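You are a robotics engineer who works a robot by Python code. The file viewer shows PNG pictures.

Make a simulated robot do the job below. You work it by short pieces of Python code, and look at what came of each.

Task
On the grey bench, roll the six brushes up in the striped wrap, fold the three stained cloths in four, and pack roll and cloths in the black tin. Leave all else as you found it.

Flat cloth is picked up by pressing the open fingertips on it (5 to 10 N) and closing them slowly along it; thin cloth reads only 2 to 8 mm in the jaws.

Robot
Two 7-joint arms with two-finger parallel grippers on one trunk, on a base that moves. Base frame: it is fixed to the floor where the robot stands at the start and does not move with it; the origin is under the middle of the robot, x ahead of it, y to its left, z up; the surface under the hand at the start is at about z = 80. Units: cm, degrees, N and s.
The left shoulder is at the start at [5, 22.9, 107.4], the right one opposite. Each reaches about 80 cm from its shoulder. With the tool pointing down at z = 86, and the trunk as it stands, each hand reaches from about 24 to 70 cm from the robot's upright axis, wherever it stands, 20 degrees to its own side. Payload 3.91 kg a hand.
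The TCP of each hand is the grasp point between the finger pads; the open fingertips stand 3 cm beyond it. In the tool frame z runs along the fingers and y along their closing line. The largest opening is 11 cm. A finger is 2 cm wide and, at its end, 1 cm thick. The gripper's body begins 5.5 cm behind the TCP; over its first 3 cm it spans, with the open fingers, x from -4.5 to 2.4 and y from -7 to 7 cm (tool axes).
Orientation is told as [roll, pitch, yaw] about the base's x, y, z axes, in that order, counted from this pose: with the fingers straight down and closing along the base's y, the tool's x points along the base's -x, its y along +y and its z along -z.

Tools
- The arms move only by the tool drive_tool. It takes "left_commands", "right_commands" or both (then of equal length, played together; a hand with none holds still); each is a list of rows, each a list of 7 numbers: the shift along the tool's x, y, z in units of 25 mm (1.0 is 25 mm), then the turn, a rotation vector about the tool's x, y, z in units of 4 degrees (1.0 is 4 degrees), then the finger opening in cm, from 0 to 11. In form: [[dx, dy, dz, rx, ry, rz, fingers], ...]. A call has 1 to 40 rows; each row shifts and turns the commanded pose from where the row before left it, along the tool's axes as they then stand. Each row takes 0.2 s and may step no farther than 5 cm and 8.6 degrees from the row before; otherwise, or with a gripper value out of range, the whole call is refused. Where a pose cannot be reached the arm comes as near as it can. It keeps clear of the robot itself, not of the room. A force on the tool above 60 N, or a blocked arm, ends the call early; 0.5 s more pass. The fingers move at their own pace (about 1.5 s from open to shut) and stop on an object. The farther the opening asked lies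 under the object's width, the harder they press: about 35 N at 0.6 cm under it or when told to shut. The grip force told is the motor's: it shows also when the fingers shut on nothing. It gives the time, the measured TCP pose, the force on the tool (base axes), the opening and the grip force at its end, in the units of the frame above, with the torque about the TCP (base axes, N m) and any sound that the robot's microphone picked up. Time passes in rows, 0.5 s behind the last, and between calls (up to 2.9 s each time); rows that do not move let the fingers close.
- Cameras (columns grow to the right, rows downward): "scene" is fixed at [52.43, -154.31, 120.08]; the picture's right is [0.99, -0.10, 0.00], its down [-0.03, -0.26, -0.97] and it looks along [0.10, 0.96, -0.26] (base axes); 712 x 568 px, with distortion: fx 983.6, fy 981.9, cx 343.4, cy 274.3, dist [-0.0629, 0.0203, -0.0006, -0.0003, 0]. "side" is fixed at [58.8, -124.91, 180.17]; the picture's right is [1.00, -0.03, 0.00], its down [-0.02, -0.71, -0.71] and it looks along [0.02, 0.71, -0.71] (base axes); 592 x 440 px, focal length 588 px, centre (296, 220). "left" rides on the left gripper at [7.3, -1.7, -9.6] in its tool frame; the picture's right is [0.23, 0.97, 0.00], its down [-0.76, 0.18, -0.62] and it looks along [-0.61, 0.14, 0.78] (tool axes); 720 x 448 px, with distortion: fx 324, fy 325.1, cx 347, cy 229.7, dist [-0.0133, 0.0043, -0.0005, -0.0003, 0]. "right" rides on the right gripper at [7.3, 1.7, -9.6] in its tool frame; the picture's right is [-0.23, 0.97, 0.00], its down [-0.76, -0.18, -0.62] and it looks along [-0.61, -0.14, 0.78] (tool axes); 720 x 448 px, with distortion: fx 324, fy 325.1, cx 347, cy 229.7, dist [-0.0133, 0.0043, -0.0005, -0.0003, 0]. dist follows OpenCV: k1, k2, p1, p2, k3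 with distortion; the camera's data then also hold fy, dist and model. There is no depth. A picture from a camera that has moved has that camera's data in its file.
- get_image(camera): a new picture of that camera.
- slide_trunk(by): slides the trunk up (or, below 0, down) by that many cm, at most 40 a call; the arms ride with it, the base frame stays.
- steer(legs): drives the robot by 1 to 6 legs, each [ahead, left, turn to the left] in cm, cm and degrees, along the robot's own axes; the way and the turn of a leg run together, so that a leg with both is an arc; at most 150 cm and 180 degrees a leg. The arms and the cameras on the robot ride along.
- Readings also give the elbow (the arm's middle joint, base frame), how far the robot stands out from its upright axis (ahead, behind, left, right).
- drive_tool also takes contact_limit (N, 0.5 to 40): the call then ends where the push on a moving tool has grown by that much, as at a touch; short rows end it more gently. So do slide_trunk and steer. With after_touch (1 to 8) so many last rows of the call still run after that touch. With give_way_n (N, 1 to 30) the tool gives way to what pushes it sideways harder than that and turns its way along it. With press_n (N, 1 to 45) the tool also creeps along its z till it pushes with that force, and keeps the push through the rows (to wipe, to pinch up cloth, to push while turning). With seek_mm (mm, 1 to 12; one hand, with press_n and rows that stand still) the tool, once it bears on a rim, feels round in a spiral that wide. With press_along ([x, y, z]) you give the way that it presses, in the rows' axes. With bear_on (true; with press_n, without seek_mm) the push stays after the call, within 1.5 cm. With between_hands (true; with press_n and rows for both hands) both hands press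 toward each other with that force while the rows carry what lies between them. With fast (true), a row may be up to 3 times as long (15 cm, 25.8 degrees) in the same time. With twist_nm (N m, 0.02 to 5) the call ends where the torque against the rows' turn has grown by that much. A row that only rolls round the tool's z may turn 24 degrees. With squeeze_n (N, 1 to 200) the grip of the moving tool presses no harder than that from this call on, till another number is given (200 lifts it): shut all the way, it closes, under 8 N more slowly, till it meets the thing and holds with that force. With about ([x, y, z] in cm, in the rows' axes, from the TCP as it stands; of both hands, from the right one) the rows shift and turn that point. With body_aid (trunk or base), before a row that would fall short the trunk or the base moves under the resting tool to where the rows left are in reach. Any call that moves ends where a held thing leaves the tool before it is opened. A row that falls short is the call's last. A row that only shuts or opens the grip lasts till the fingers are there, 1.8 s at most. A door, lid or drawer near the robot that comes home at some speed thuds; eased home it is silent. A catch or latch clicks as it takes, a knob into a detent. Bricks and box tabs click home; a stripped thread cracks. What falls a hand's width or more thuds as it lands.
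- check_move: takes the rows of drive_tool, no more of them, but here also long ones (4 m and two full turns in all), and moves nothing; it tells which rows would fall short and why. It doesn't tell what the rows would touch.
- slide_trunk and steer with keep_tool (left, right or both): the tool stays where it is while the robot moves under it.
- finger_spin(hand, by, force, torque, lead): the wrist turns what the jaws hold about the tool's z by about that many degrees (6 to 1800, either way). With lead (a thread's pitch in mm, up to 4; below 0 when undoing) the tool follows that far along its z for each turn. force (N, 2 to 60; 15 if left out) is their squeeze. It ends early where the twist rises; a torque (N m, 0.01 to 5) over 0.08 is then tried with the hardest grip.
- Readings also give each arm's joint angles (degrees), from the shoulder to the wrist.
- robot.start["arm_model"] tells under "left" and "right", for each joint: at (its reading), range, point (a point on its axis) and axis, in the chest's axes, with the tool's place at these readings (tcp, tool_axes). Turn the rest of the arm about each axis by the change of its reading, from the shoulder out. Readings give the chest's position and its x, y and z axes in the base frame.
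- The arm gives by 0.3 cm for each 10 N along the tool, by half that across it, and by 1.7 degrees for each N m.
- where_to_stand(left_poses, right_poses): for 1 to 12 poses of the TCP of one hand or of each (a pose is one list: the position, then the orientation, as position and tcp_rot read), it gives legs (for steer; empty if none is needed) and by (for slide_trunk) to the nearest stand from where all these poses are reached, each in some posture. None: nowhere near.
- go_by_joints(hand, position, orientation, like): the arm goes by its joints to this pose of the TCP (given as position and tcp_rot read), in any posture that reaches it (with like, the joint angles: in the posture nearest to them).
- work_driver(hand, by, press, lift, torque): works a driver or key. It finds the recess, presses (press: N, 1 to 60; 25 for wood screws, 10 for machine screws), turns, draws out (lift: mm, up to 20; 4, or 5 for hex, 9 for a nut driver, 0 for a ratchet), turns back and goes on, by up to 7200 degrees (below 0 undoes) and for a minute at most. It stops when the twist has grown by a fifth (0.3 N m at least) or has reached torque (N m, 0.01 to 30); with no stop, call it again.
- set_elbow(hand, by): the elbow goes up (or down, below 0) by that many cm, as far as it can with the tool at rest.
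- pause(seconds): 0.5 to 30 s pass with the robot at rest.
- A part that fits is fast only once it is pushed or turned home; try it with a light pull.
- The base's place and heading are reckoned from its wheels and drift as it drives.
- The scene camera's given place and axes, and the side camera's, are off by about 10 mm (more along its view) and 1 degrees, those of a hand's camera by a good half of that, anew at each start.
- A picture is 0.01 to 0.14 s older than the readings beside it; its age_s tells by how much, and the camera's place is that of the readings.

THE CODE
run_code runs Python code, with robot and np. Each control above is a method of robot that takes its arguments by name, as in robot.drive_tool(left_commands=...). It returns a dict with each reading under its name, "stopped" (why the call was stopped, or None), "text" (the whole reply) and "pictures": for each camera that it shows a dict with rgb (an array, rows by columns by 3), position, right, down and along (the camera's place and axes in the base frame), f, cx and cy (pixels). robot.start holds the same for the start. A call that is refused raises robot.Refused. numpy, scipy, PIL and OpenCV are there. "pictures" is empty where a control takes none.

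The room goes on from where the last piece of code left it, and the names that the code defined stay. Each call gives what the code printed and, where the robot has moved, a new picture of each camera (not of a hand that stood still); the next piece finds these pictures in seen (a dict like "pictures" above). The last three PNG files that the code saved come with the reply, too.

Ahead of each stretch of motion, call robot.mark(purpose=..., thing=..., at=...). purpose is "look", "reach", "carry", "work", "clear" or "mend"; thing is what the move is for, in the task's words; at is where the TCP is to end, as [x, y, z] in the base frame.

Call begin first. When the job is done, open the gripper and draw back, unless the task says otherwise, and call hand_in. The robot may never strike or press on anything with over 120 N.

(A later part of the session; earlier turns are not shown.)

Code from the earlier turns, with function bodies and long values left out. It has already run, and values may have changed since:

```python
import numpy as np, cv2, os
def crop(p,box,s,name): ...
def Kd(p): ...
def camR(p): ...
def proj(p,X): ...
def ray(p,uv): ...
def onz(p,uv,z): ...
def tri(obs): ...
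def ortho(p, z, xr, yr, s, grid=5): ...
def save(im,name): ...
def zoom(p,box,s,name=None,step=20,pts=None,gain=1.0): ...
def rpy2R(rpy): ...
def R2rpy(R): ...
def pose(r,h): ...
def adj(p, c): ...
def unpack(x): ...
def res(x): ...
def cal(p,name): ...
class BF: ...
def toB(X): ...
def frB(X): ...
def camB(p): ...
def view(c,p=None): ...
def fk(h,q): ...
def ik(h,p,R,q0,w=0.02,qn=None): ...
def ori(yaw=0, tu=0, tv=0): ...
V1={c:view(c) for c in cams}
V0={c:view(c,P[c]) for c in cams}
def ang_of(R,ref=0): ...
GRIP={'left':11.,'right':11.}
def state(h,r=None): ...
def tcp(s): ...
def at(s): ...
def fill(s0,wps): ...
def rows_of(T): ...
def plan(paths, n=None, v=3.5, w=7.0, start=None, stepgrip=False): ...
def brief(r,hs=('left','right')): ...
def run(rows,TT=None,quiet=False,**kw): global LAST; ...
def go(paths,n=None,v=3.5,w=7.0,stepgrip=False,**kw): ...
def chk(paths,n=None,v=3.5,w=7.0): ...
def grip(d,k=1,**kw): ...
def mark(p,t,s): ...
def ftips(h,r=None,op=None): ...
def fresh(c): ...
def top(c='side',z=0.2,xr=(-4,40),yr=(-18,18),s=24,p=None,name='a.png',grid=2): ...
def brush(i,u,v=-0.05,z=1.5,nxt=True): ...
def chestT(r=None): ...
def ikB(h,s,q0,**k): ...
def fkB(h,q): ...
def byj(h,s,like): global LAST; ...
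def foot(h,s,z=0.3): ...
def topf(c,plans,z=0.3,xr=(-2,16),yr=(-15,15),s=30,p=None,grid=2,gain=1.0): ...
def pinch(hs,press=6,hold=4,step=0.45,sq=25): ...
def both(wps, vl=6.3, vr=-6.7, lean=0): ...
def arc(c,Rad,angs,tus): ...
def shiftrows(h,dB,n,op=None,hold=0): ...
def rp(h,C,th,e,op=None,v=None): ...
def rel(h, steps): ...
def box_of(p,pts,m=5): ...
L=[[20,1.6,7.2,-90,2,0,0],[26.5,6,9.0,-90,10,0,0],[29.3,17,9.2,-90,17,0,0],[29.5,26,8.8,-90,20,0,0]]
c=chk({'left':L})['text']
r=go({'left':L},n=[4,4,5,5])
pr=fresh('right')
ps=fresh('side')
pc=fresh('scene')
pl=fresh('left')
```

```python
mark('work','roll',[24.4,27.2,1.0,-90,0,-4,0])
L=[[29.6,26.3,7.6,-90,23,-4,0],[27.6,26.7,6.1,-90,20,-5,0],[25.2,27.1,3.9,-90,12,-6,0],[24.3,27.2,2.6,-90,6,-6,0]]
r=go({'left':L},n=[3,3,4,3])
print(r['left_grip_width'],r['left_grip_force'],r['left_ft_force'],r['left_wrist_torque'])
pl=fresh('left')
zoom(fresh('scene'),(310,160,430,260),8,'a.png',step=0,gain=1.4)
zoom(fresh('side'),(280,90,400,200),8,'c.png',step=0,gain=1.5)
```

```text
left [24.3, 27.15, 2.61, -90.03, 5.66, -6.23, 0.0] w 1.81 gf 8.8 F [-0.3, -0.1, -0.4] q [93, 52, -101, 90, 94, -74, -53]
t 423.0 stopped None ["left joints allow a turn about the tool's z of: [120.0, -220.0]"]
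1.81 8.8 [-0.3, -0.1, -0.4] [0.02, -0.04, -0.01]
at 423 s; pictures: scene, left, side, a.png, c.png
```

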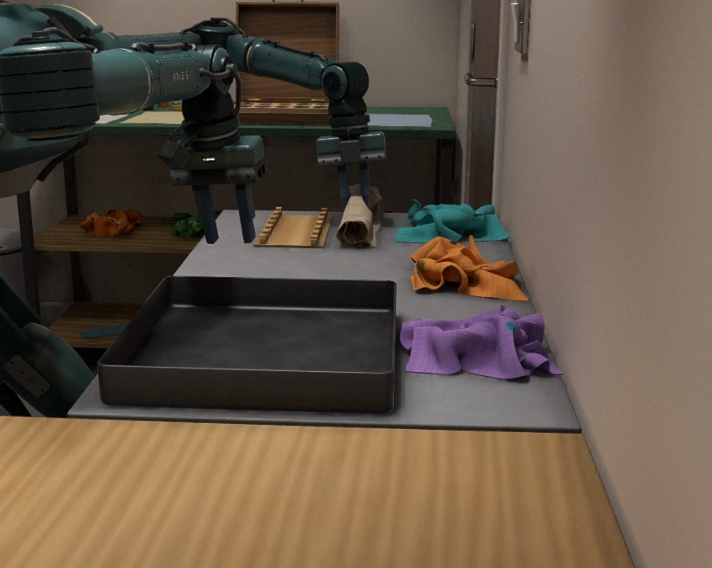

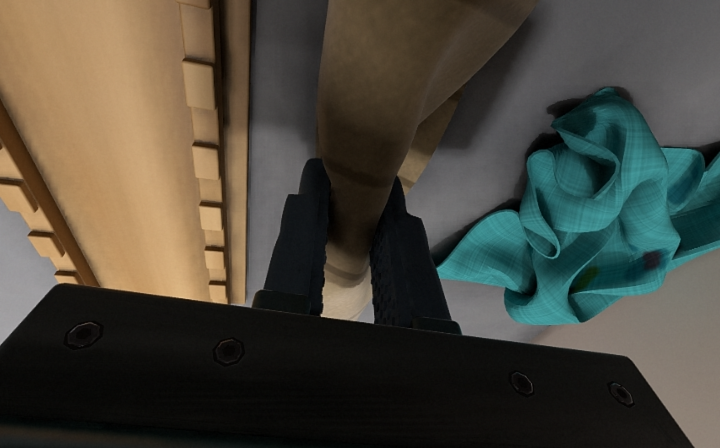

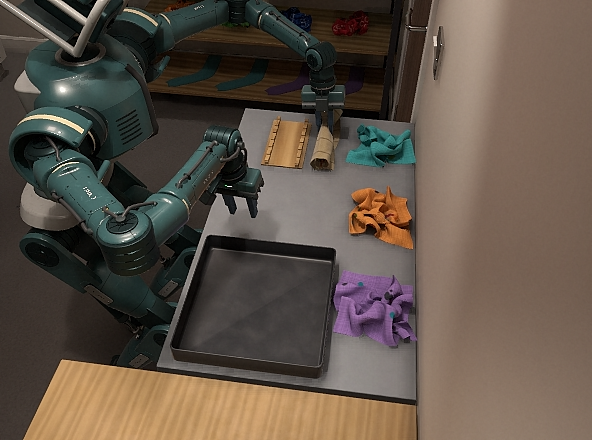

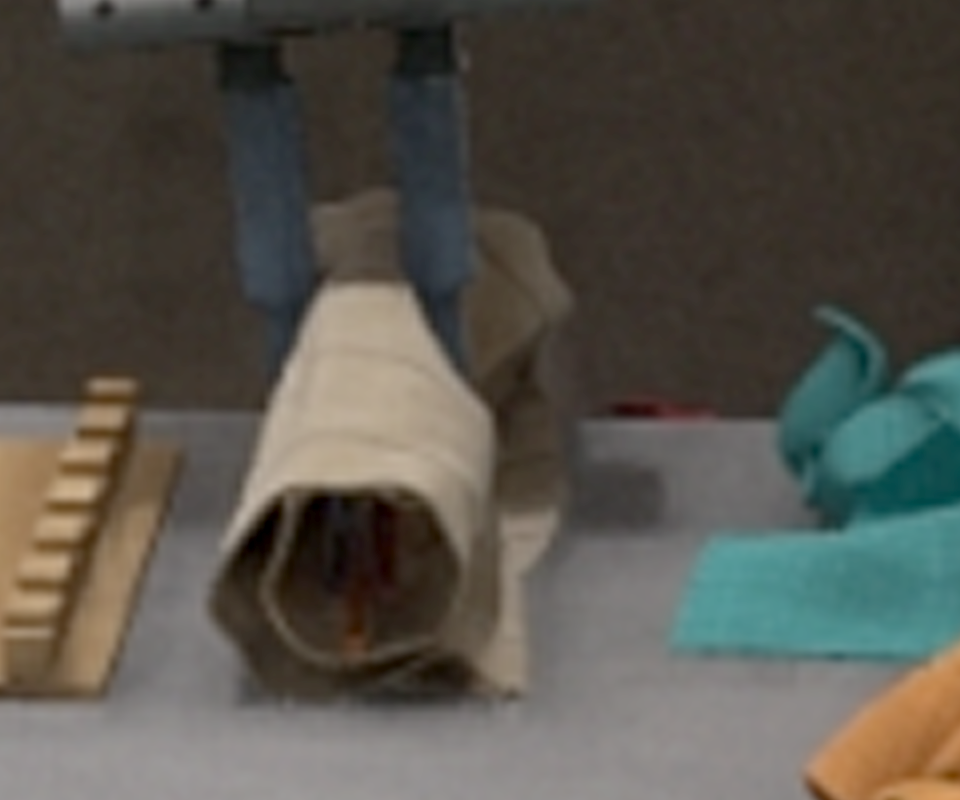

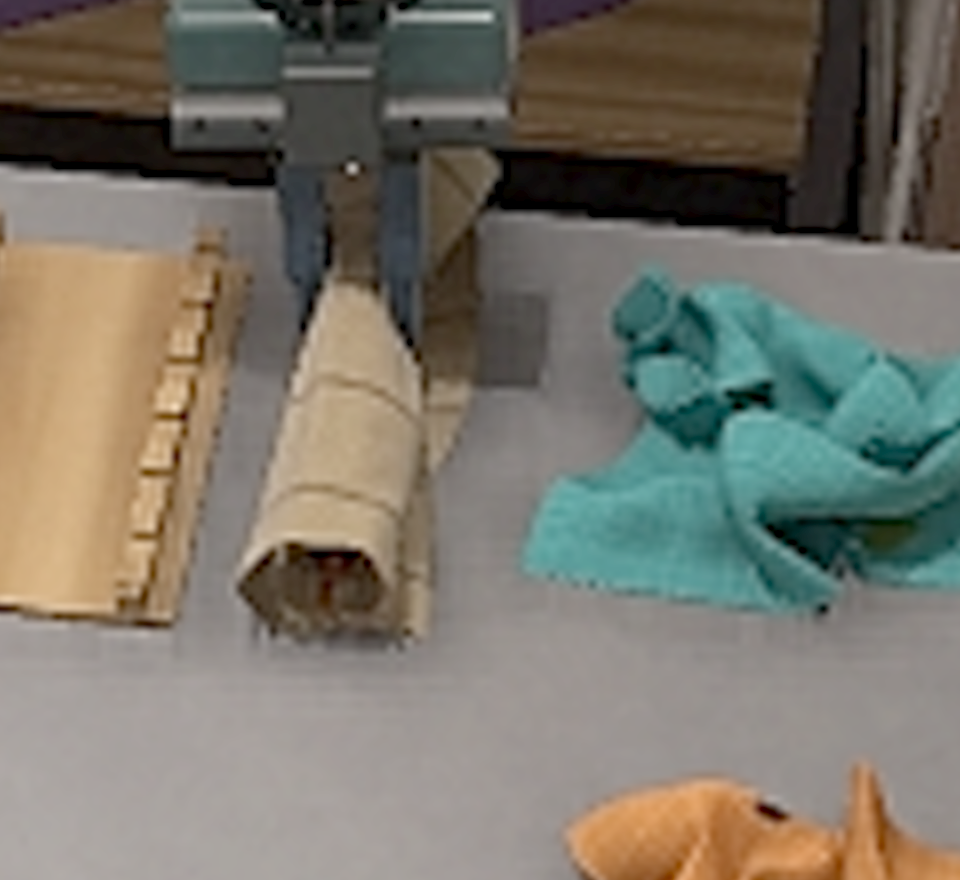

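```python
r=go({'left':[[24.2,27.2,0.6,-90,-4,-3,0]]},n=[7],contact_limit=2.0)
s=state('left'); print(s,r['left_grip_width'])
GRIP['left']=r['left_grip_width']
mark('clear','roll',[24.4,26,7,-90,0,0,5.6])
z=s[2]
r=go({'left':[[s[0],s[1],z+0.1,-90,-2,s[5],3.0],[s[0]+0.1,s[1],z+0.25,-90,0,s[5],5.6],[24.4,27.0,3.5,-90,0,-2,5.8],[25,24,8,-90,0,0,5.0]]},n=[4,4,3,3],squeeze_n=25)
pl=fresh('left')
zoom(fresh('scene'),(310,160,430,260),8,'a.png',step=0,gain=1.4)
zoom(fresh('side'),(280,90,400,200),8,'c.png',step=0,gain=1.5)
```

```text
left [24.22, 27.23, 1.24, -90.05, -1.4, -3.9, 0.0] w 1.76 gf 9.5 F [-0.5, -0.2, 0.1] q [92, 47, -101, 82, 97, -79, -56]
t 424.8 stopped stopped in row 6 (left hand): the force on the tool changed by as much as was asked; the commanded pose now lies on the row's line, as far along as the tool got ["left joints allow a turn about the tool's z of: [110.0, -230.0]", "stopped in row 6 (left hand): the force on the tool changed by as much as was asked; the commanded pose now lies on the row's line, as far along as the tool got"]
[ 24.22313028  27.23496677   1.23784062 -90.04533181  -1.39984108
  -3.90005697   0.        ] 1.76
left [25.02, 23.95, 8.0, -90.05, -0.3, 0.0, 5.0] w 4.94 gf 0.0 F [-0.4, -0.1, -0.2] q [98, 41, -98, 83, 96, -88, -49]
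t 428.2 stopped None ["left joints allow a turn about the tool's z of: [120.0, -220.0]"]
at 428 s; pictures: scene, left, side, a.png, c.png
```

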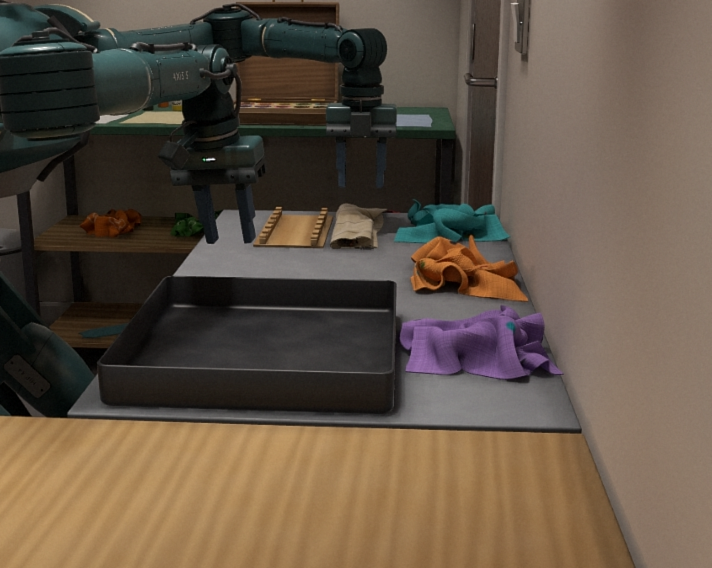

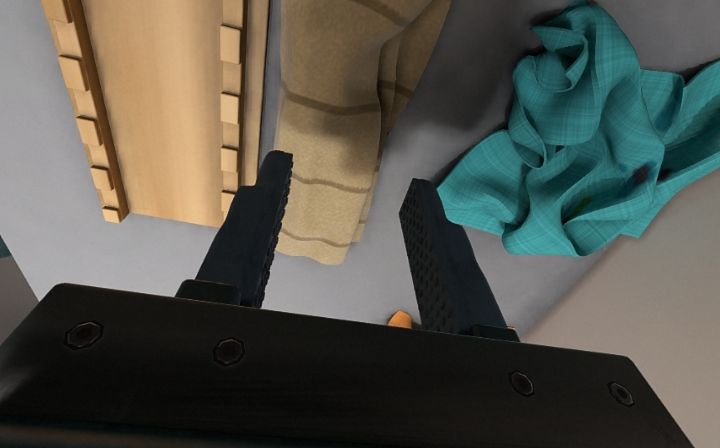

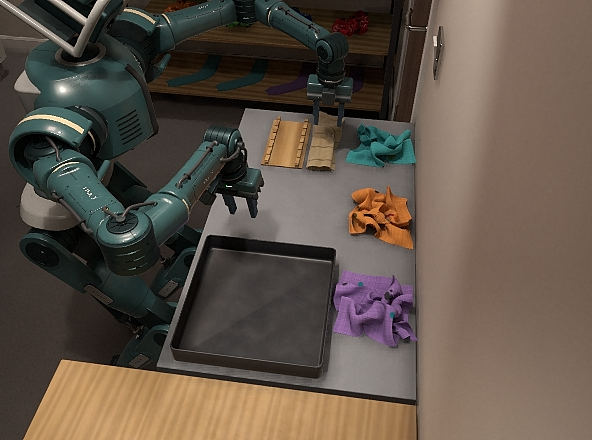

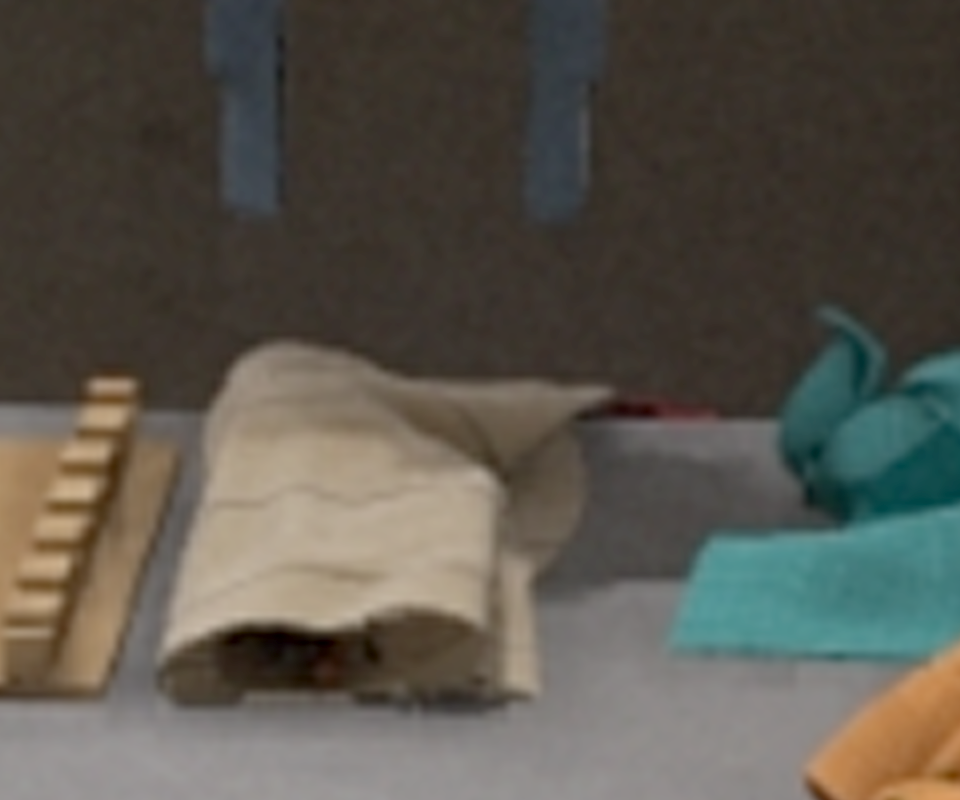

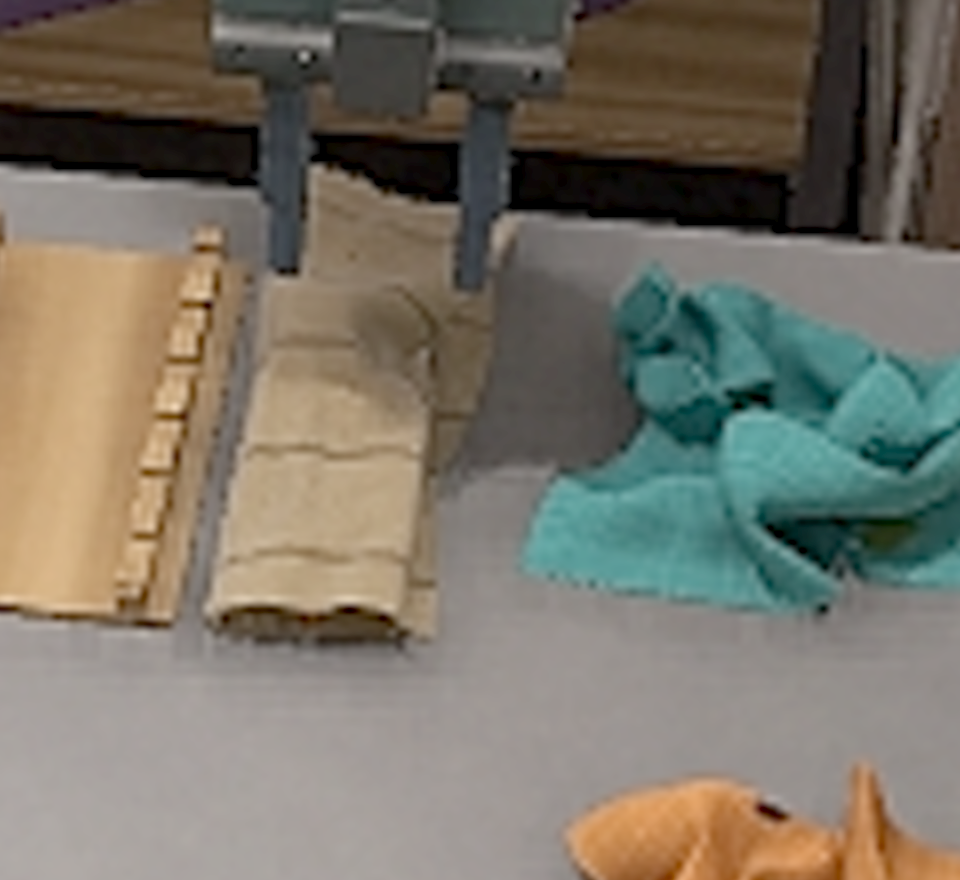

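```python
ps=fresh('side');pc=fresh('scene');pl=fresh('left');pr=fresh('right')
print(type(V0),V0.keys() if hasattr(V0,'keys') else '', V1.keys() if hasattr(V1,'keys') else '')
for V in (V0,V1):
    for k in V: 
        try: print(k,np.round(V[k]['position'],1))
        except Exception as e: print(k,e)
def sup(c,n=6):
    ims=[fresh(c)['rgb'].astype(float) for _ in range(n)]
    p=dict(fresh(c)); p['rgb']=np.mean(ims,0).round().astype(np.uint8); return p
ps=sup('side');pc=sup('scene')
save(np.hstack([zoom(ps,(340,178,422,256),9,step=10,gain=1.2),zoom(pc,(400,228,536,306),9*78/78*0.0+9,step=10,gain=1.2)[:702,:]]),'a.png')
save(np.hstack([zoom(ps,(328,265,424,352),8,step=10,gain=1.2),zoom(pc,(395,298,567,385),8,step=10,gain=1.2)]),'b.png')
save(np.hstack([zoom(ps,(340,115,422,175),11,step=10,gain=1.2),zoom(pc,(390,190,512,250),11,step=10,gain=1.2)]),'c.png')
```

```text
<class 'dict'> dict_keys(['scene', 'side', 'left', 'right']) dict_keys(['scene', 'side', 'left', 'right'])
scene [  32.1 -132.6   40.9]
side [  33.9 -102.9  100.3]
left [-10.8  33.   29.6]
right [-0.9 -2.9 30.7]
scene [  32.1 -132.6   40.9]
side [  33.9 -102.9  100.3]
left [ 8.6 17.1 29.6]
right [ 12.6 -19.9  30.7]
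at 428 s; pictures: a.png
```

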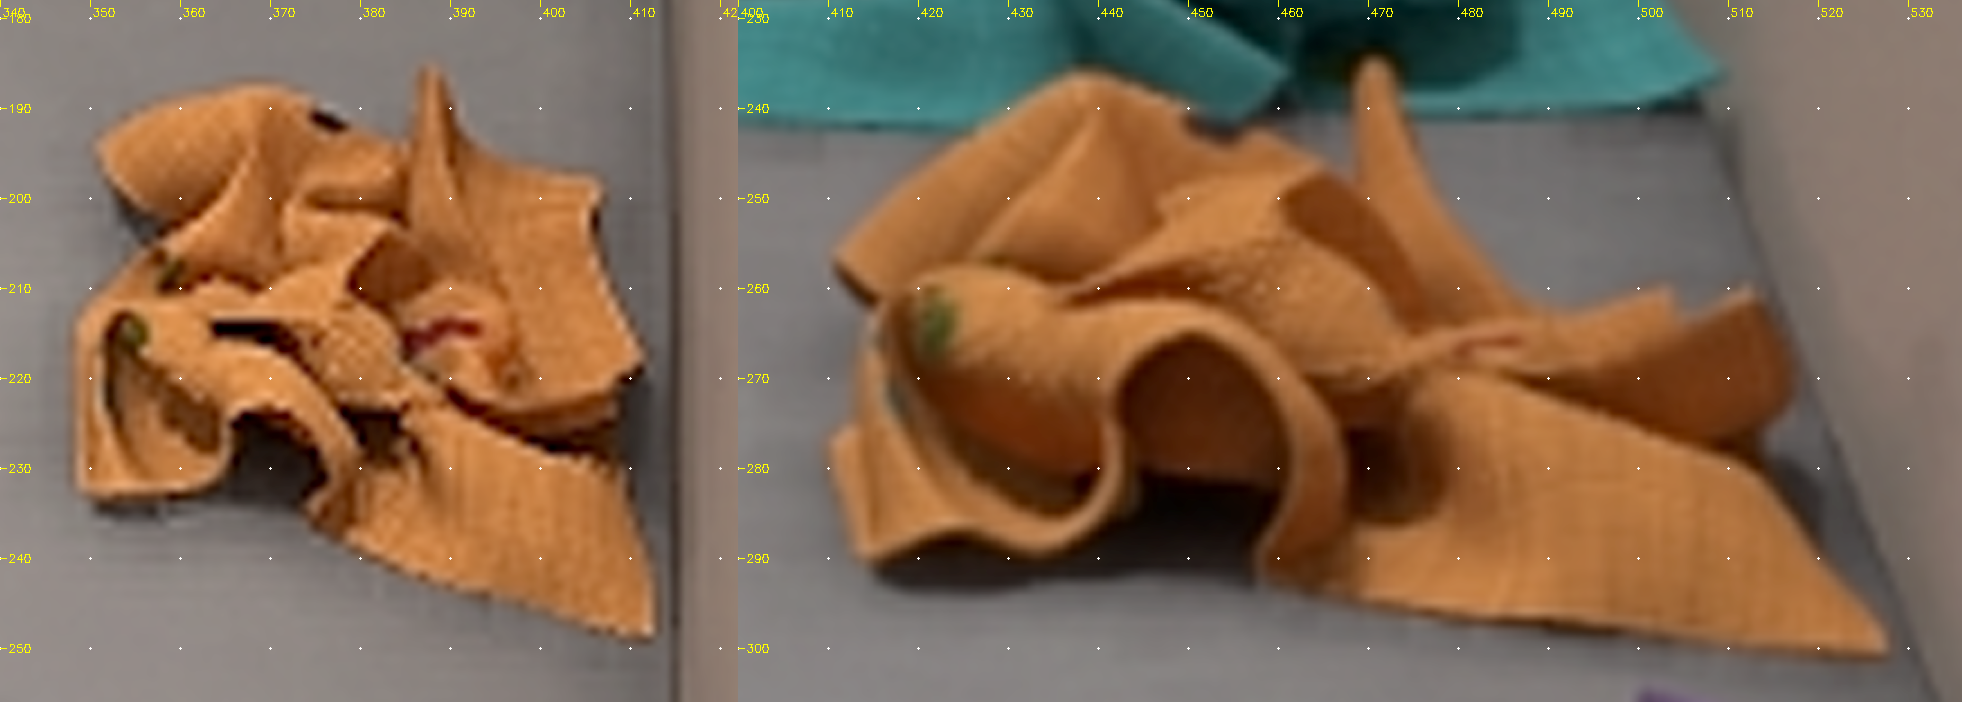

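```python
save(np.vstack([zoom(ps,(328,265,424,352),8,step=10,gain=1.2)[:,:768],zoom(pc,(395,298,567,385),4.47,step=10,gain=1.2)[:,:768]]),'a.png')
save(np.vstack([zoom(ps,(340,115,422,175),11,step=10,gain=1.2)[:,:900],zoom(pc,(390,190,512,250),7.4,step=10,gain=1.2)[:,:900]]),'b.png')
save(np.vstack([V1['left']['rgb'],V1['right']['rgb']]),'c.png')
```

```text
at 428 s; pictures: a.png, b.png, c.png
```

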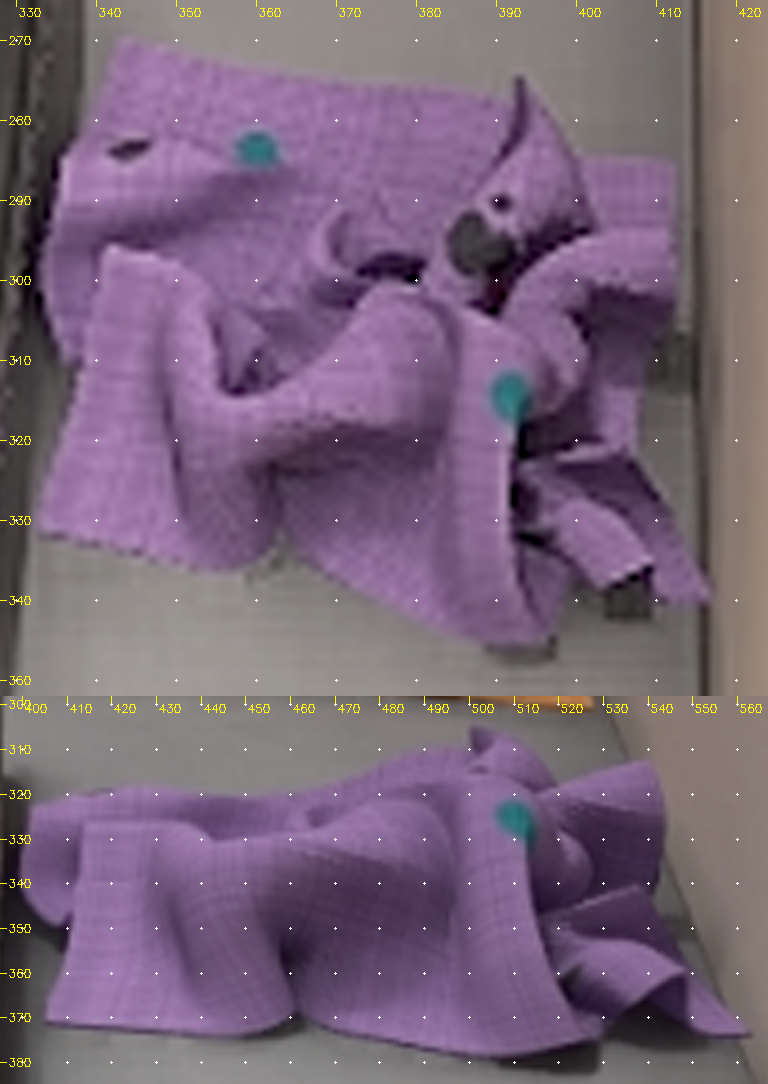

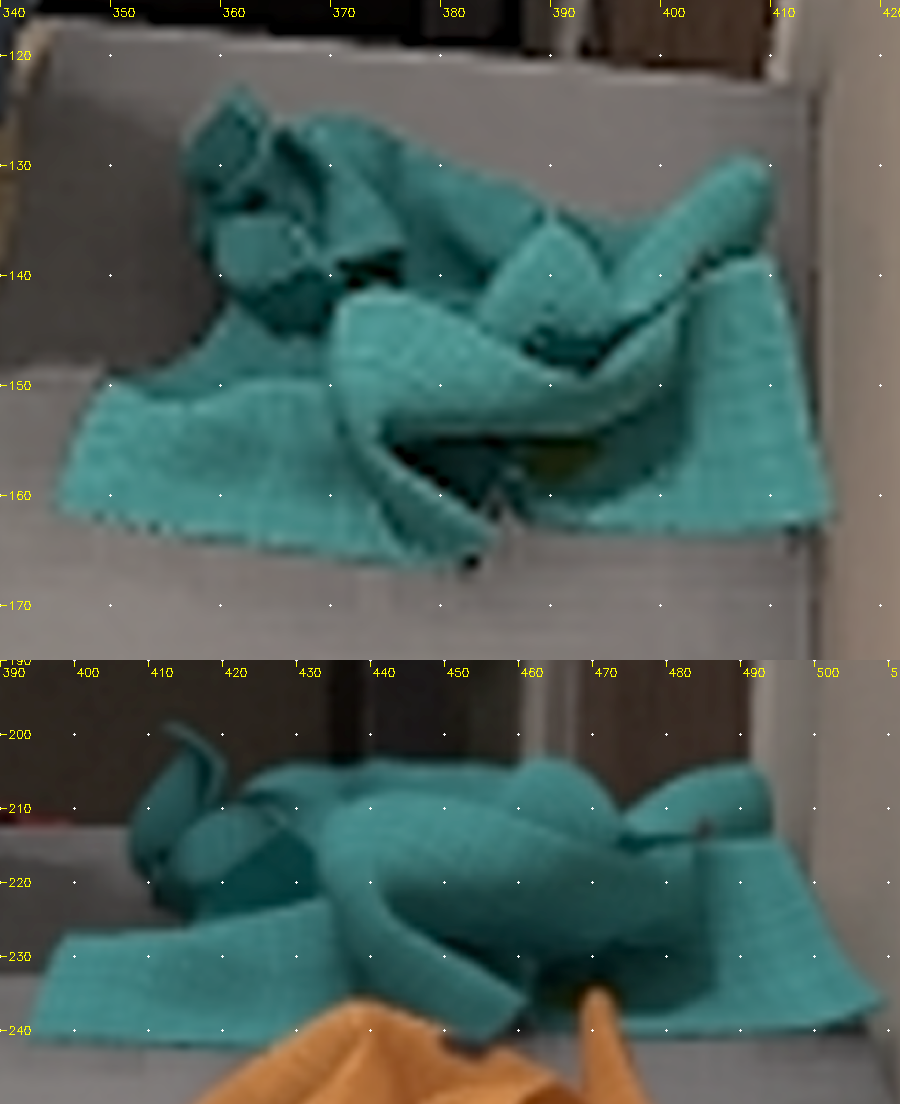

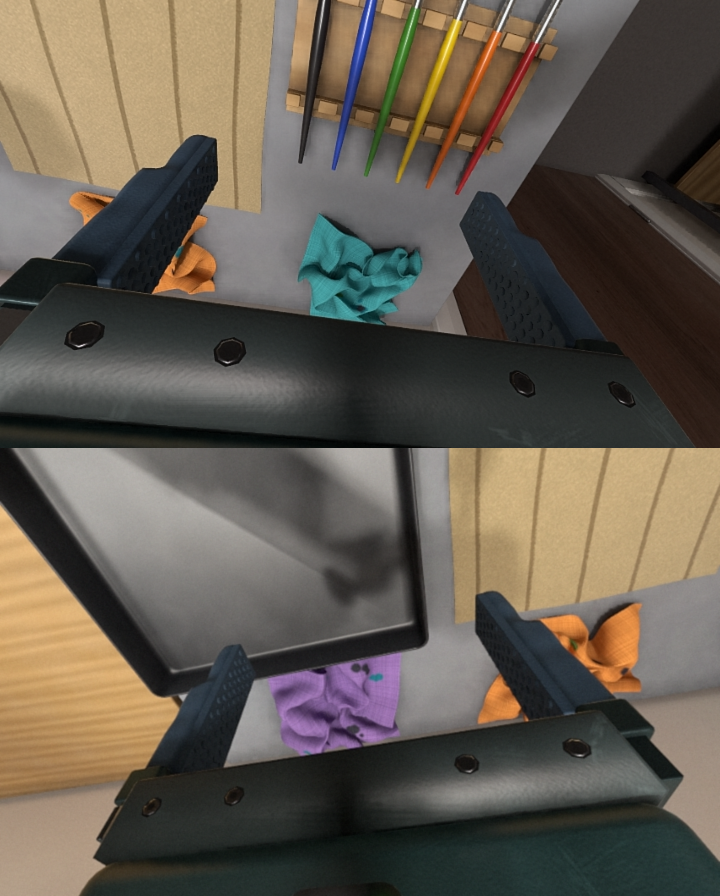

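```python
mark('reach','stained cloths',[27.5,7.5,4.5,-90,0,0,3])
L=[[26,15,7.5,-90,0,0,3.8],[27.5,7.5,4.5,-90,0,0,3]]
R=[[19,-10.5,7,86,2,3,3.4],[27.5,-7.5,4.5,90,0,0,3]]
r=go({'left':L,'right':R},squeeze_n=25)
pl=fresh('left');pr=fresh('right')
def bz(p,c,rad,s,name=None,gain=1.3,step=20):
    q=proj(p,np.array([c],float))[0]; d=np.linalg.norm(np.array(p['position'])-c); w=int(rad*p['f']/d*1.15)
    box=(int(q[0]-w),int(q[1]-w*0.8),int(q[0]+w),int(q[1]+w*0.8))
    return zoom(p,box,s/(2*w),name,step=step,gain=gain)
bz(pl,[38,2,2],10,1000,'a.png'); bz(pr,[38,-3,2],10,1000,'b.png',gain=1.5)
```

```text
left [27.5, 7.5, 4.35, -89.95, -0.2, 0.3, 3.0] w 3.0 gf 0.0 F [-0.4, -0.2, -0.1] q [93, 15, -99, 67, 96, -84, -39]
right [27.53, -7.56, 4.46, 89.85, -0.1, 0.2, 3.0] w 3.05 gf 0.1 F [0.2, 0.1, -0.3] q [92, 16, -97, 67, 95, -85, -39]
t 430.3 stopped None ["left joints allow a turn about the tool's z of: [130.0, -210.0]", "right joints allow a turn about the tool's z of: [210.0, -130.0]"]
at 430 s; pictures: scene, right, left, side, a.png, b.png
```

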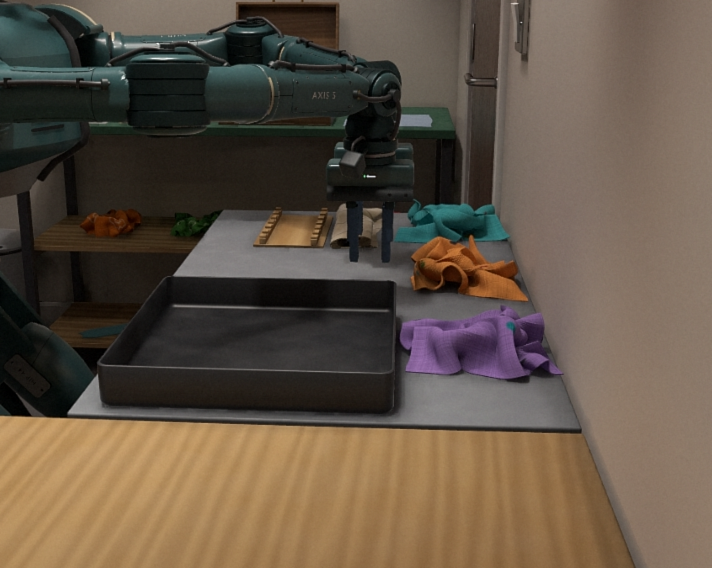

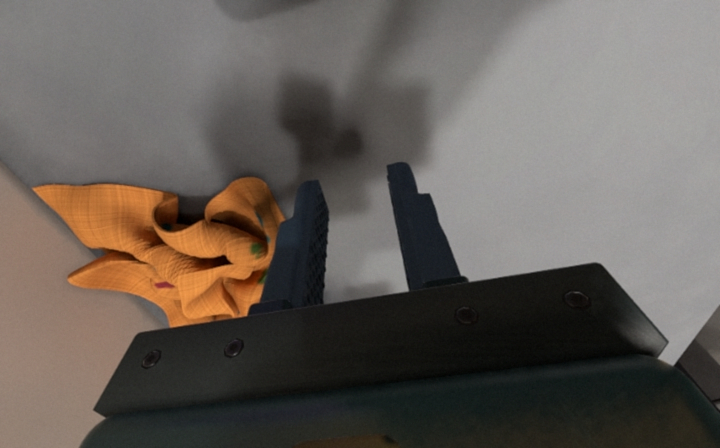

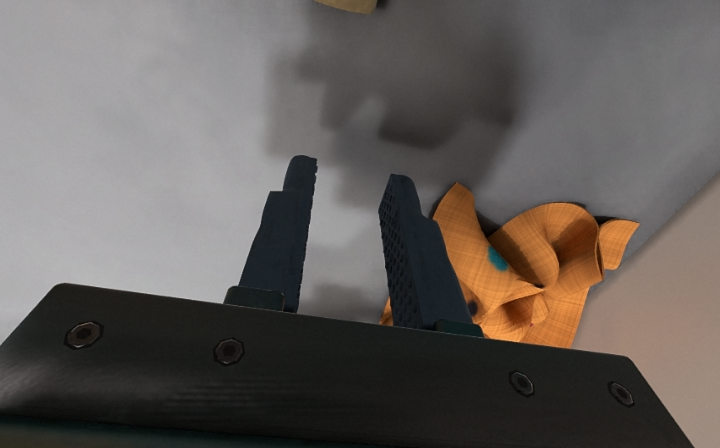

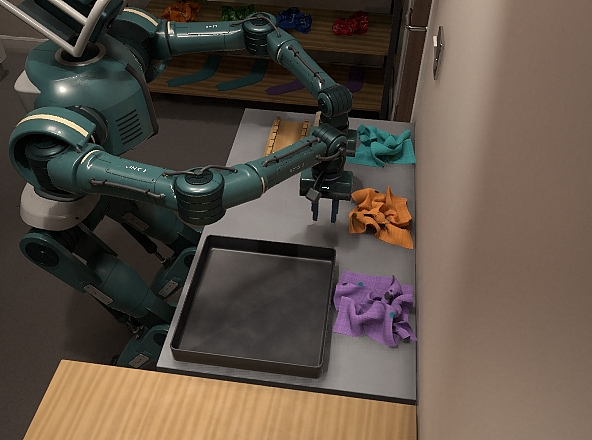

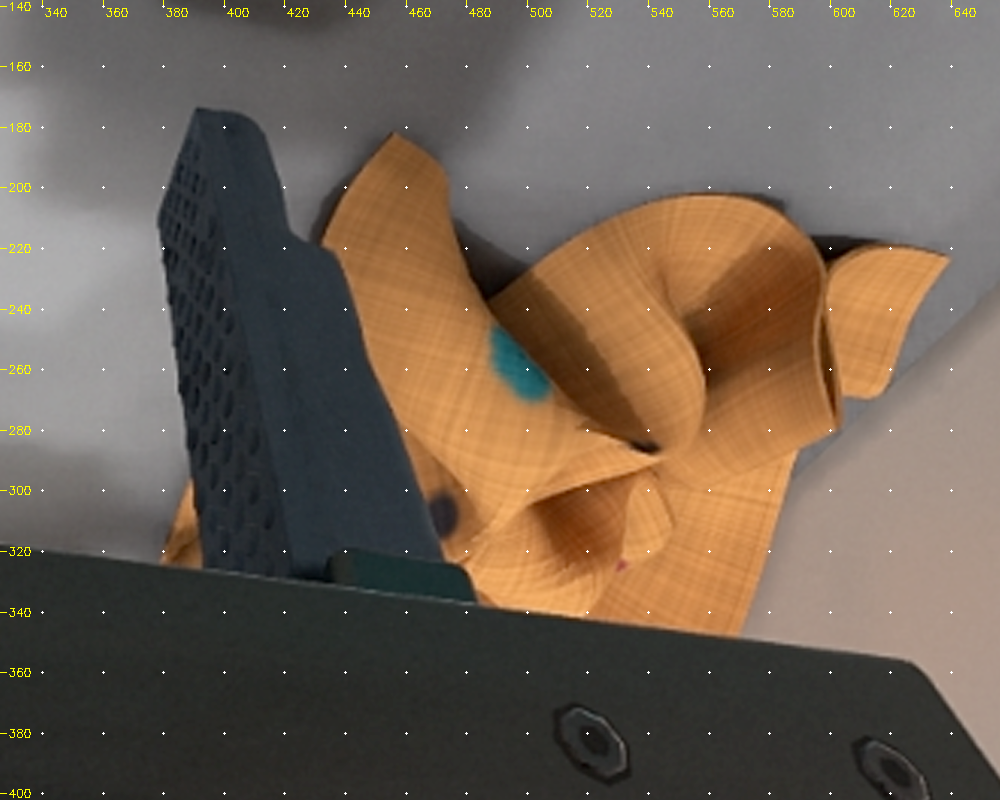

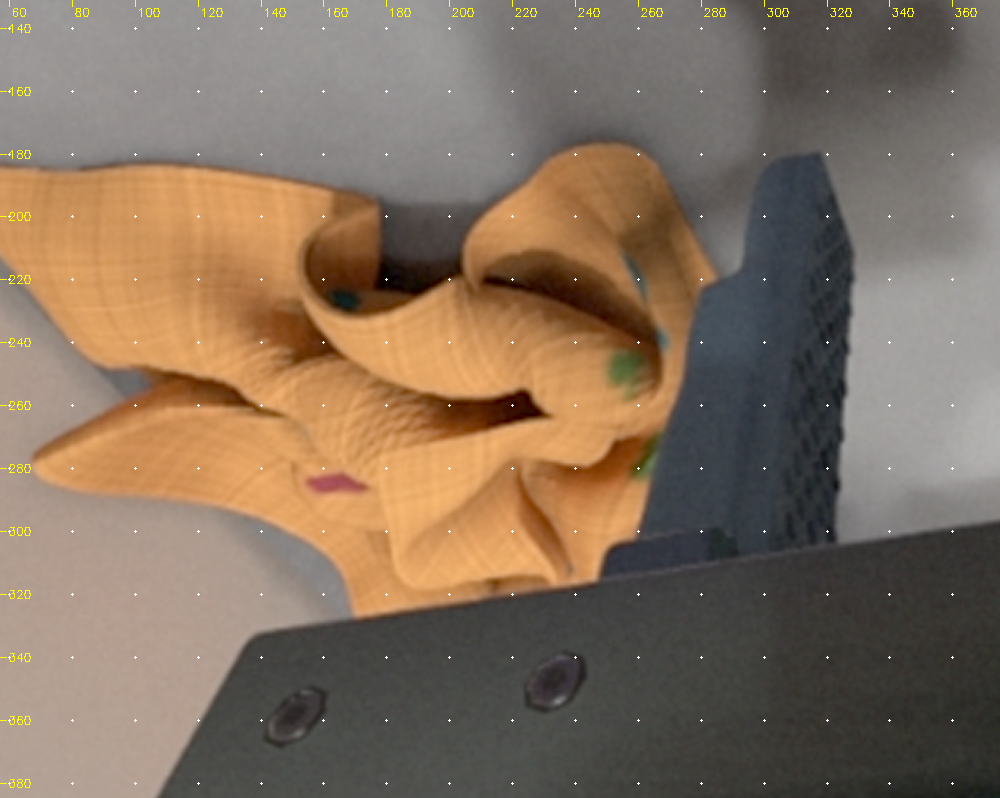

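```python
for nm,obs in [('NL',[(pl,(456,182)),(ps,(350.3,194.3)),(pc,(410.5,257))]),
 ('NR?',[(ps,(348.6,213)),(pc,(410.2,277))]),
 ('lobe',[(ps,(349,233)),(pc,(413.5,290.5))]),
 ('FL',[(pl,(639,222)),(ps,(406.5,198)),(pc,(503.5,260.5))]),
 ('FR',[(pr,(32,188)),(ps,(412.7,248.7)),(pc,(527.8,300.8))]),
 ('spike',[(ps,(388,185.3)),(pc,(471,234))])]:
    X,e=tri(obs); print(nm,X.round(2),np.round(e,1).tolist())
bz(V1['right'],[39,-1,2],11,1000,'a.png',gain=1.3)
bz(V1['left'],[39,-1,2],11,800,'b.png',gain=1.3)
bz(V0['right'],[39,-1,2],11,800,'c.png',gain=1.3)
```

```text
NL [33.37  6.47  0.54] [[-9.1, 3.0], [1.5, -2.5], [0.6, 3.0]]
NR? [33.2  -0.8   0.17] [[0.1, 0.0], [-0.2, -0.0]]
lobe [33.71 -7.67  0.42] [[-0.3, -0.0], [0.4, -0.0]]
FL [46.83  6.49  0.4 ] [[5.7, 2.9], [-0.6, -0.4], [-0.3, 2.2]]
FR [48.57 -9.67 -0.24] [[-3.0, 0.6], [-0.3, -0.7], [-0.2, 1.5]]
spike [41.9   5.22  4.99] [[-0.1, -0.0], [0.1, -0.0]]
at 430 s; pictures: a.png, b.png, c.png
```

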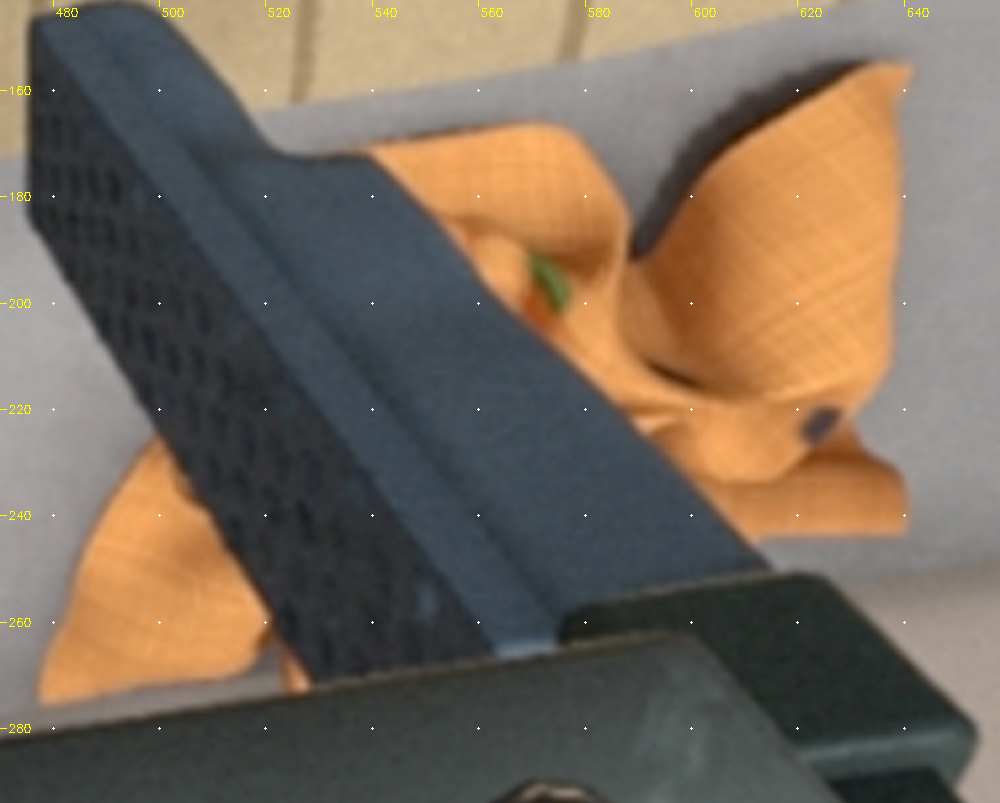

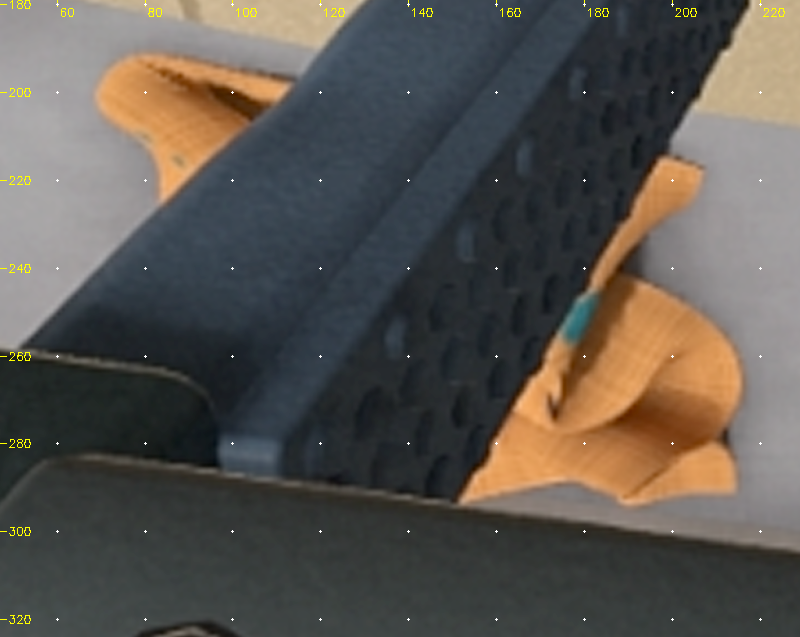

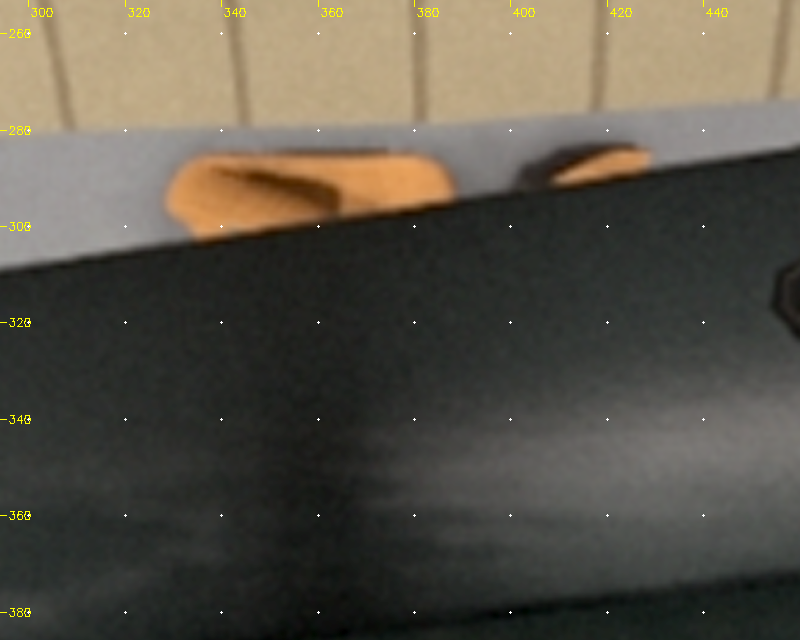

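```python
FLp=[45.9,4.7,0.9,0,30,0,2.6]; FRp=[46.7,-7.6,0.8,0,30,0,2.6]
a=topf('side',[FLp,FRp],z=0.3,xr=(32,52),yr=(-13,12),s=30,p=ps,gain=1.2)
b=topf('left',[FLp],z=0.4,xr=(36,52),yr=(-13,12),s=30,p=pl,gain=1.2)
c=topf('right',[FRp],z=0.3,xr=(36,52),yr=(-13,12),s=30,p=pr,gain=1.4)
save(np.hstack([a,b,c]),'a.png')
L=[[33,8.5,9,-45,15,0,2.6],[43,5.5,7,-3,29,0,2.6],FLp]
R=[[33,-9.5,9,45,15,0,2.6],[43.6,-8,7,3,29,0,2.6],FRp]
print(chk({'left':L,'right':R})['text'])
```

```text
18 rows: right hand would fall short: row 18 (row 18: the arm is stretched; short by 0.4 cm and 0.0 degrees; the last pose is in reach with the trunk moved by -5.0 cm; with body_aid the robot looks for a place from which the rows are in reach)
right hand would fall short: row 18 (row 18: the arm is stretched; short by 0.4 cm and 0.0 degrees; the last pose is in reach with the trunk moved by -5.0 cm; with body_aid the robot looks for a place from which the rows are in reach)
at 430 s; pictures: scene, side, a.png
```

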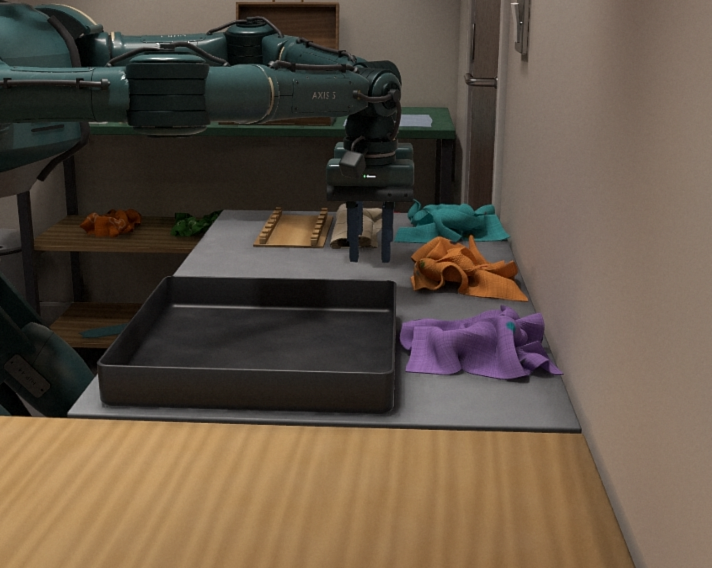

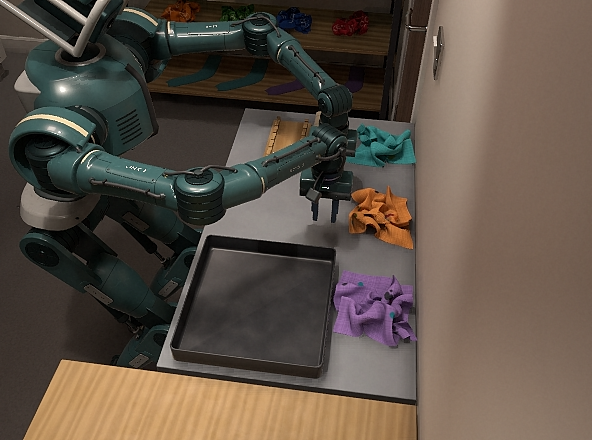

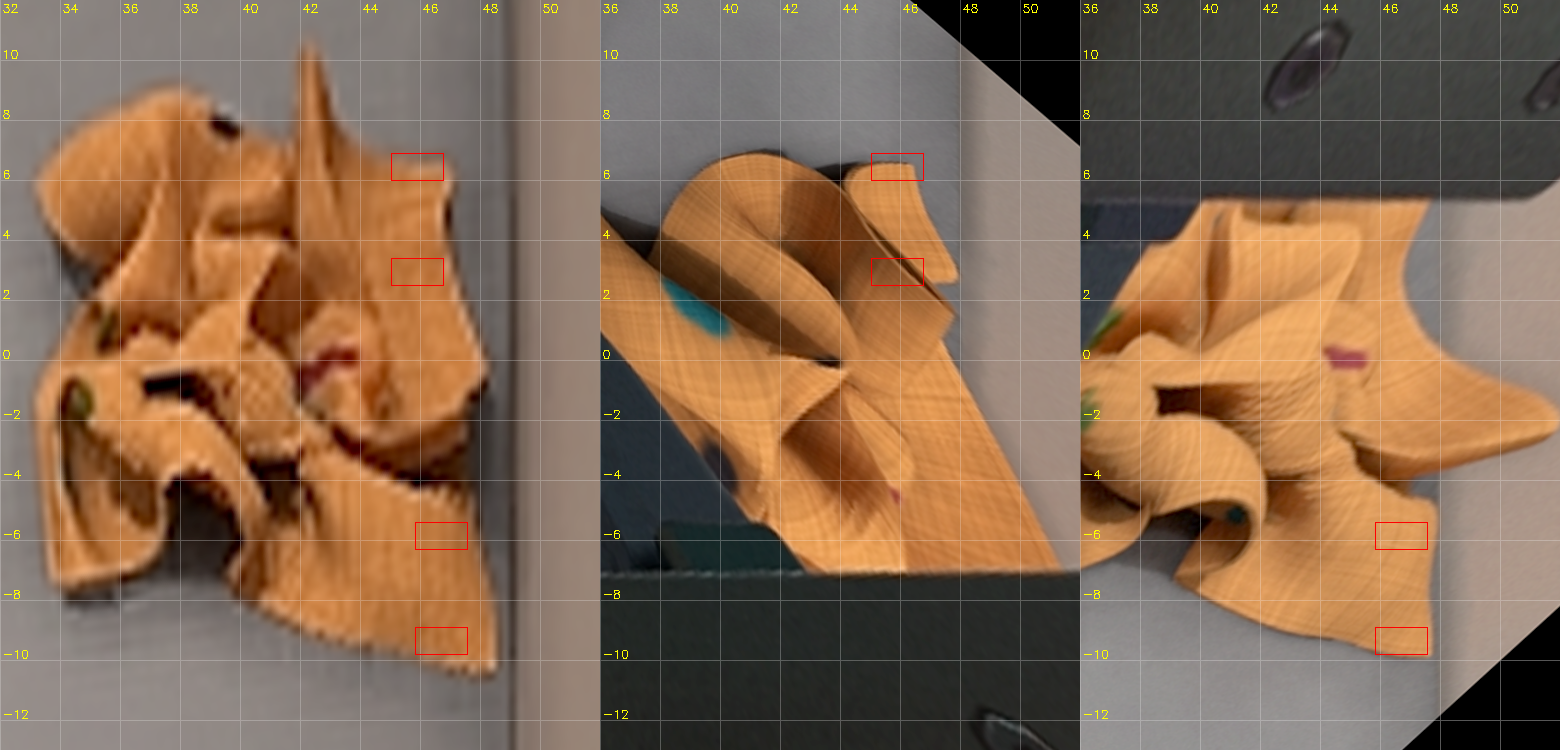

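```python
def pinch(hs,press=6,hold=4,step=0.45,sq=25,**kw):
    o=max(GRIP[h] for h in hs)
    k=int(np.ceil(o/step))
    rows={h:[[0,0,0,0,0,0,GRIP[h]]]*hold+[[0,0,0,0,0,0,(x if x>0.75 else 0)] for x in np.linspace(GRIP[h],0,k+1)[1:]]+[[0,0,0,0,0,0,0]] for h in hs}
    return run(rows,press_n=press,squeeze_n=sq,**kw)
def ok(P,**kw):
    c=chk(P,**kw)['text']; assert 'every row is in reach' in c, c
mark('reach','stained cloths',[46.2,4.8,1.1,0,35,0,2.6])
L=[[33,8.5,9,-45,17,0,2.6],[43.5,5.6,7.5,-3,33,0,2.6],[45.8,4.9,3.2,0,35,0,2.6]]
R=[[33,-9.5,9,45,17,0,2.6],[44,-8.2,7.2,3,33,0,2.6],[46.4,-7.8,3.0,0,35,0,2.6]]
ok({'left':L+[[46.2,4.8,0.9,0,35,0,2.6]],'right':R+[[47.1,-7.7,0.8,0,35,0,2.6]]})
r=go({'left':L,'right':R})
pl2=fresh('left');pr2=fresh('right')
a=zoom(pl2,(200,40,520,280),3,step=20,gain=1.3,pts=np.array([[46.7,6.6,0.4],[48.7,5,0]]))
b=zoom(pr2,(200,40,520,280),3,step=20,gain=1.5,pts=np.array([[48.2,-9.9,0.2],[48.7,-8,0]]))
save(np.vstack([a,b]),'a.png')
```

```text
19 rows: every row is in reach
left [45.83, 4.98, 3.36, 0.12, 35.0, 0.09, 2.6] w 2.7 gf 0.0 F [-0.2, -0.1, 0.0] q [86, -2, -100, 33, 72, -54, 44]
right [46.43, -7.65, 3.06, 0.37, 35.0, -0.24, 2.6] w 2.75 gf 0.1 F [0.6, 0.4, -0.2] q [85, 2, -96, 35, 69, -54, 42]
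t 434.3 stopped None ["left joints allow a turn about the tool's z of: [210.0, -130.0]", "right joints allow a turn about the tool's z of: [130.0, -210.0]"]
at 434 s; pictures: scene, right, left, side, a.png
```

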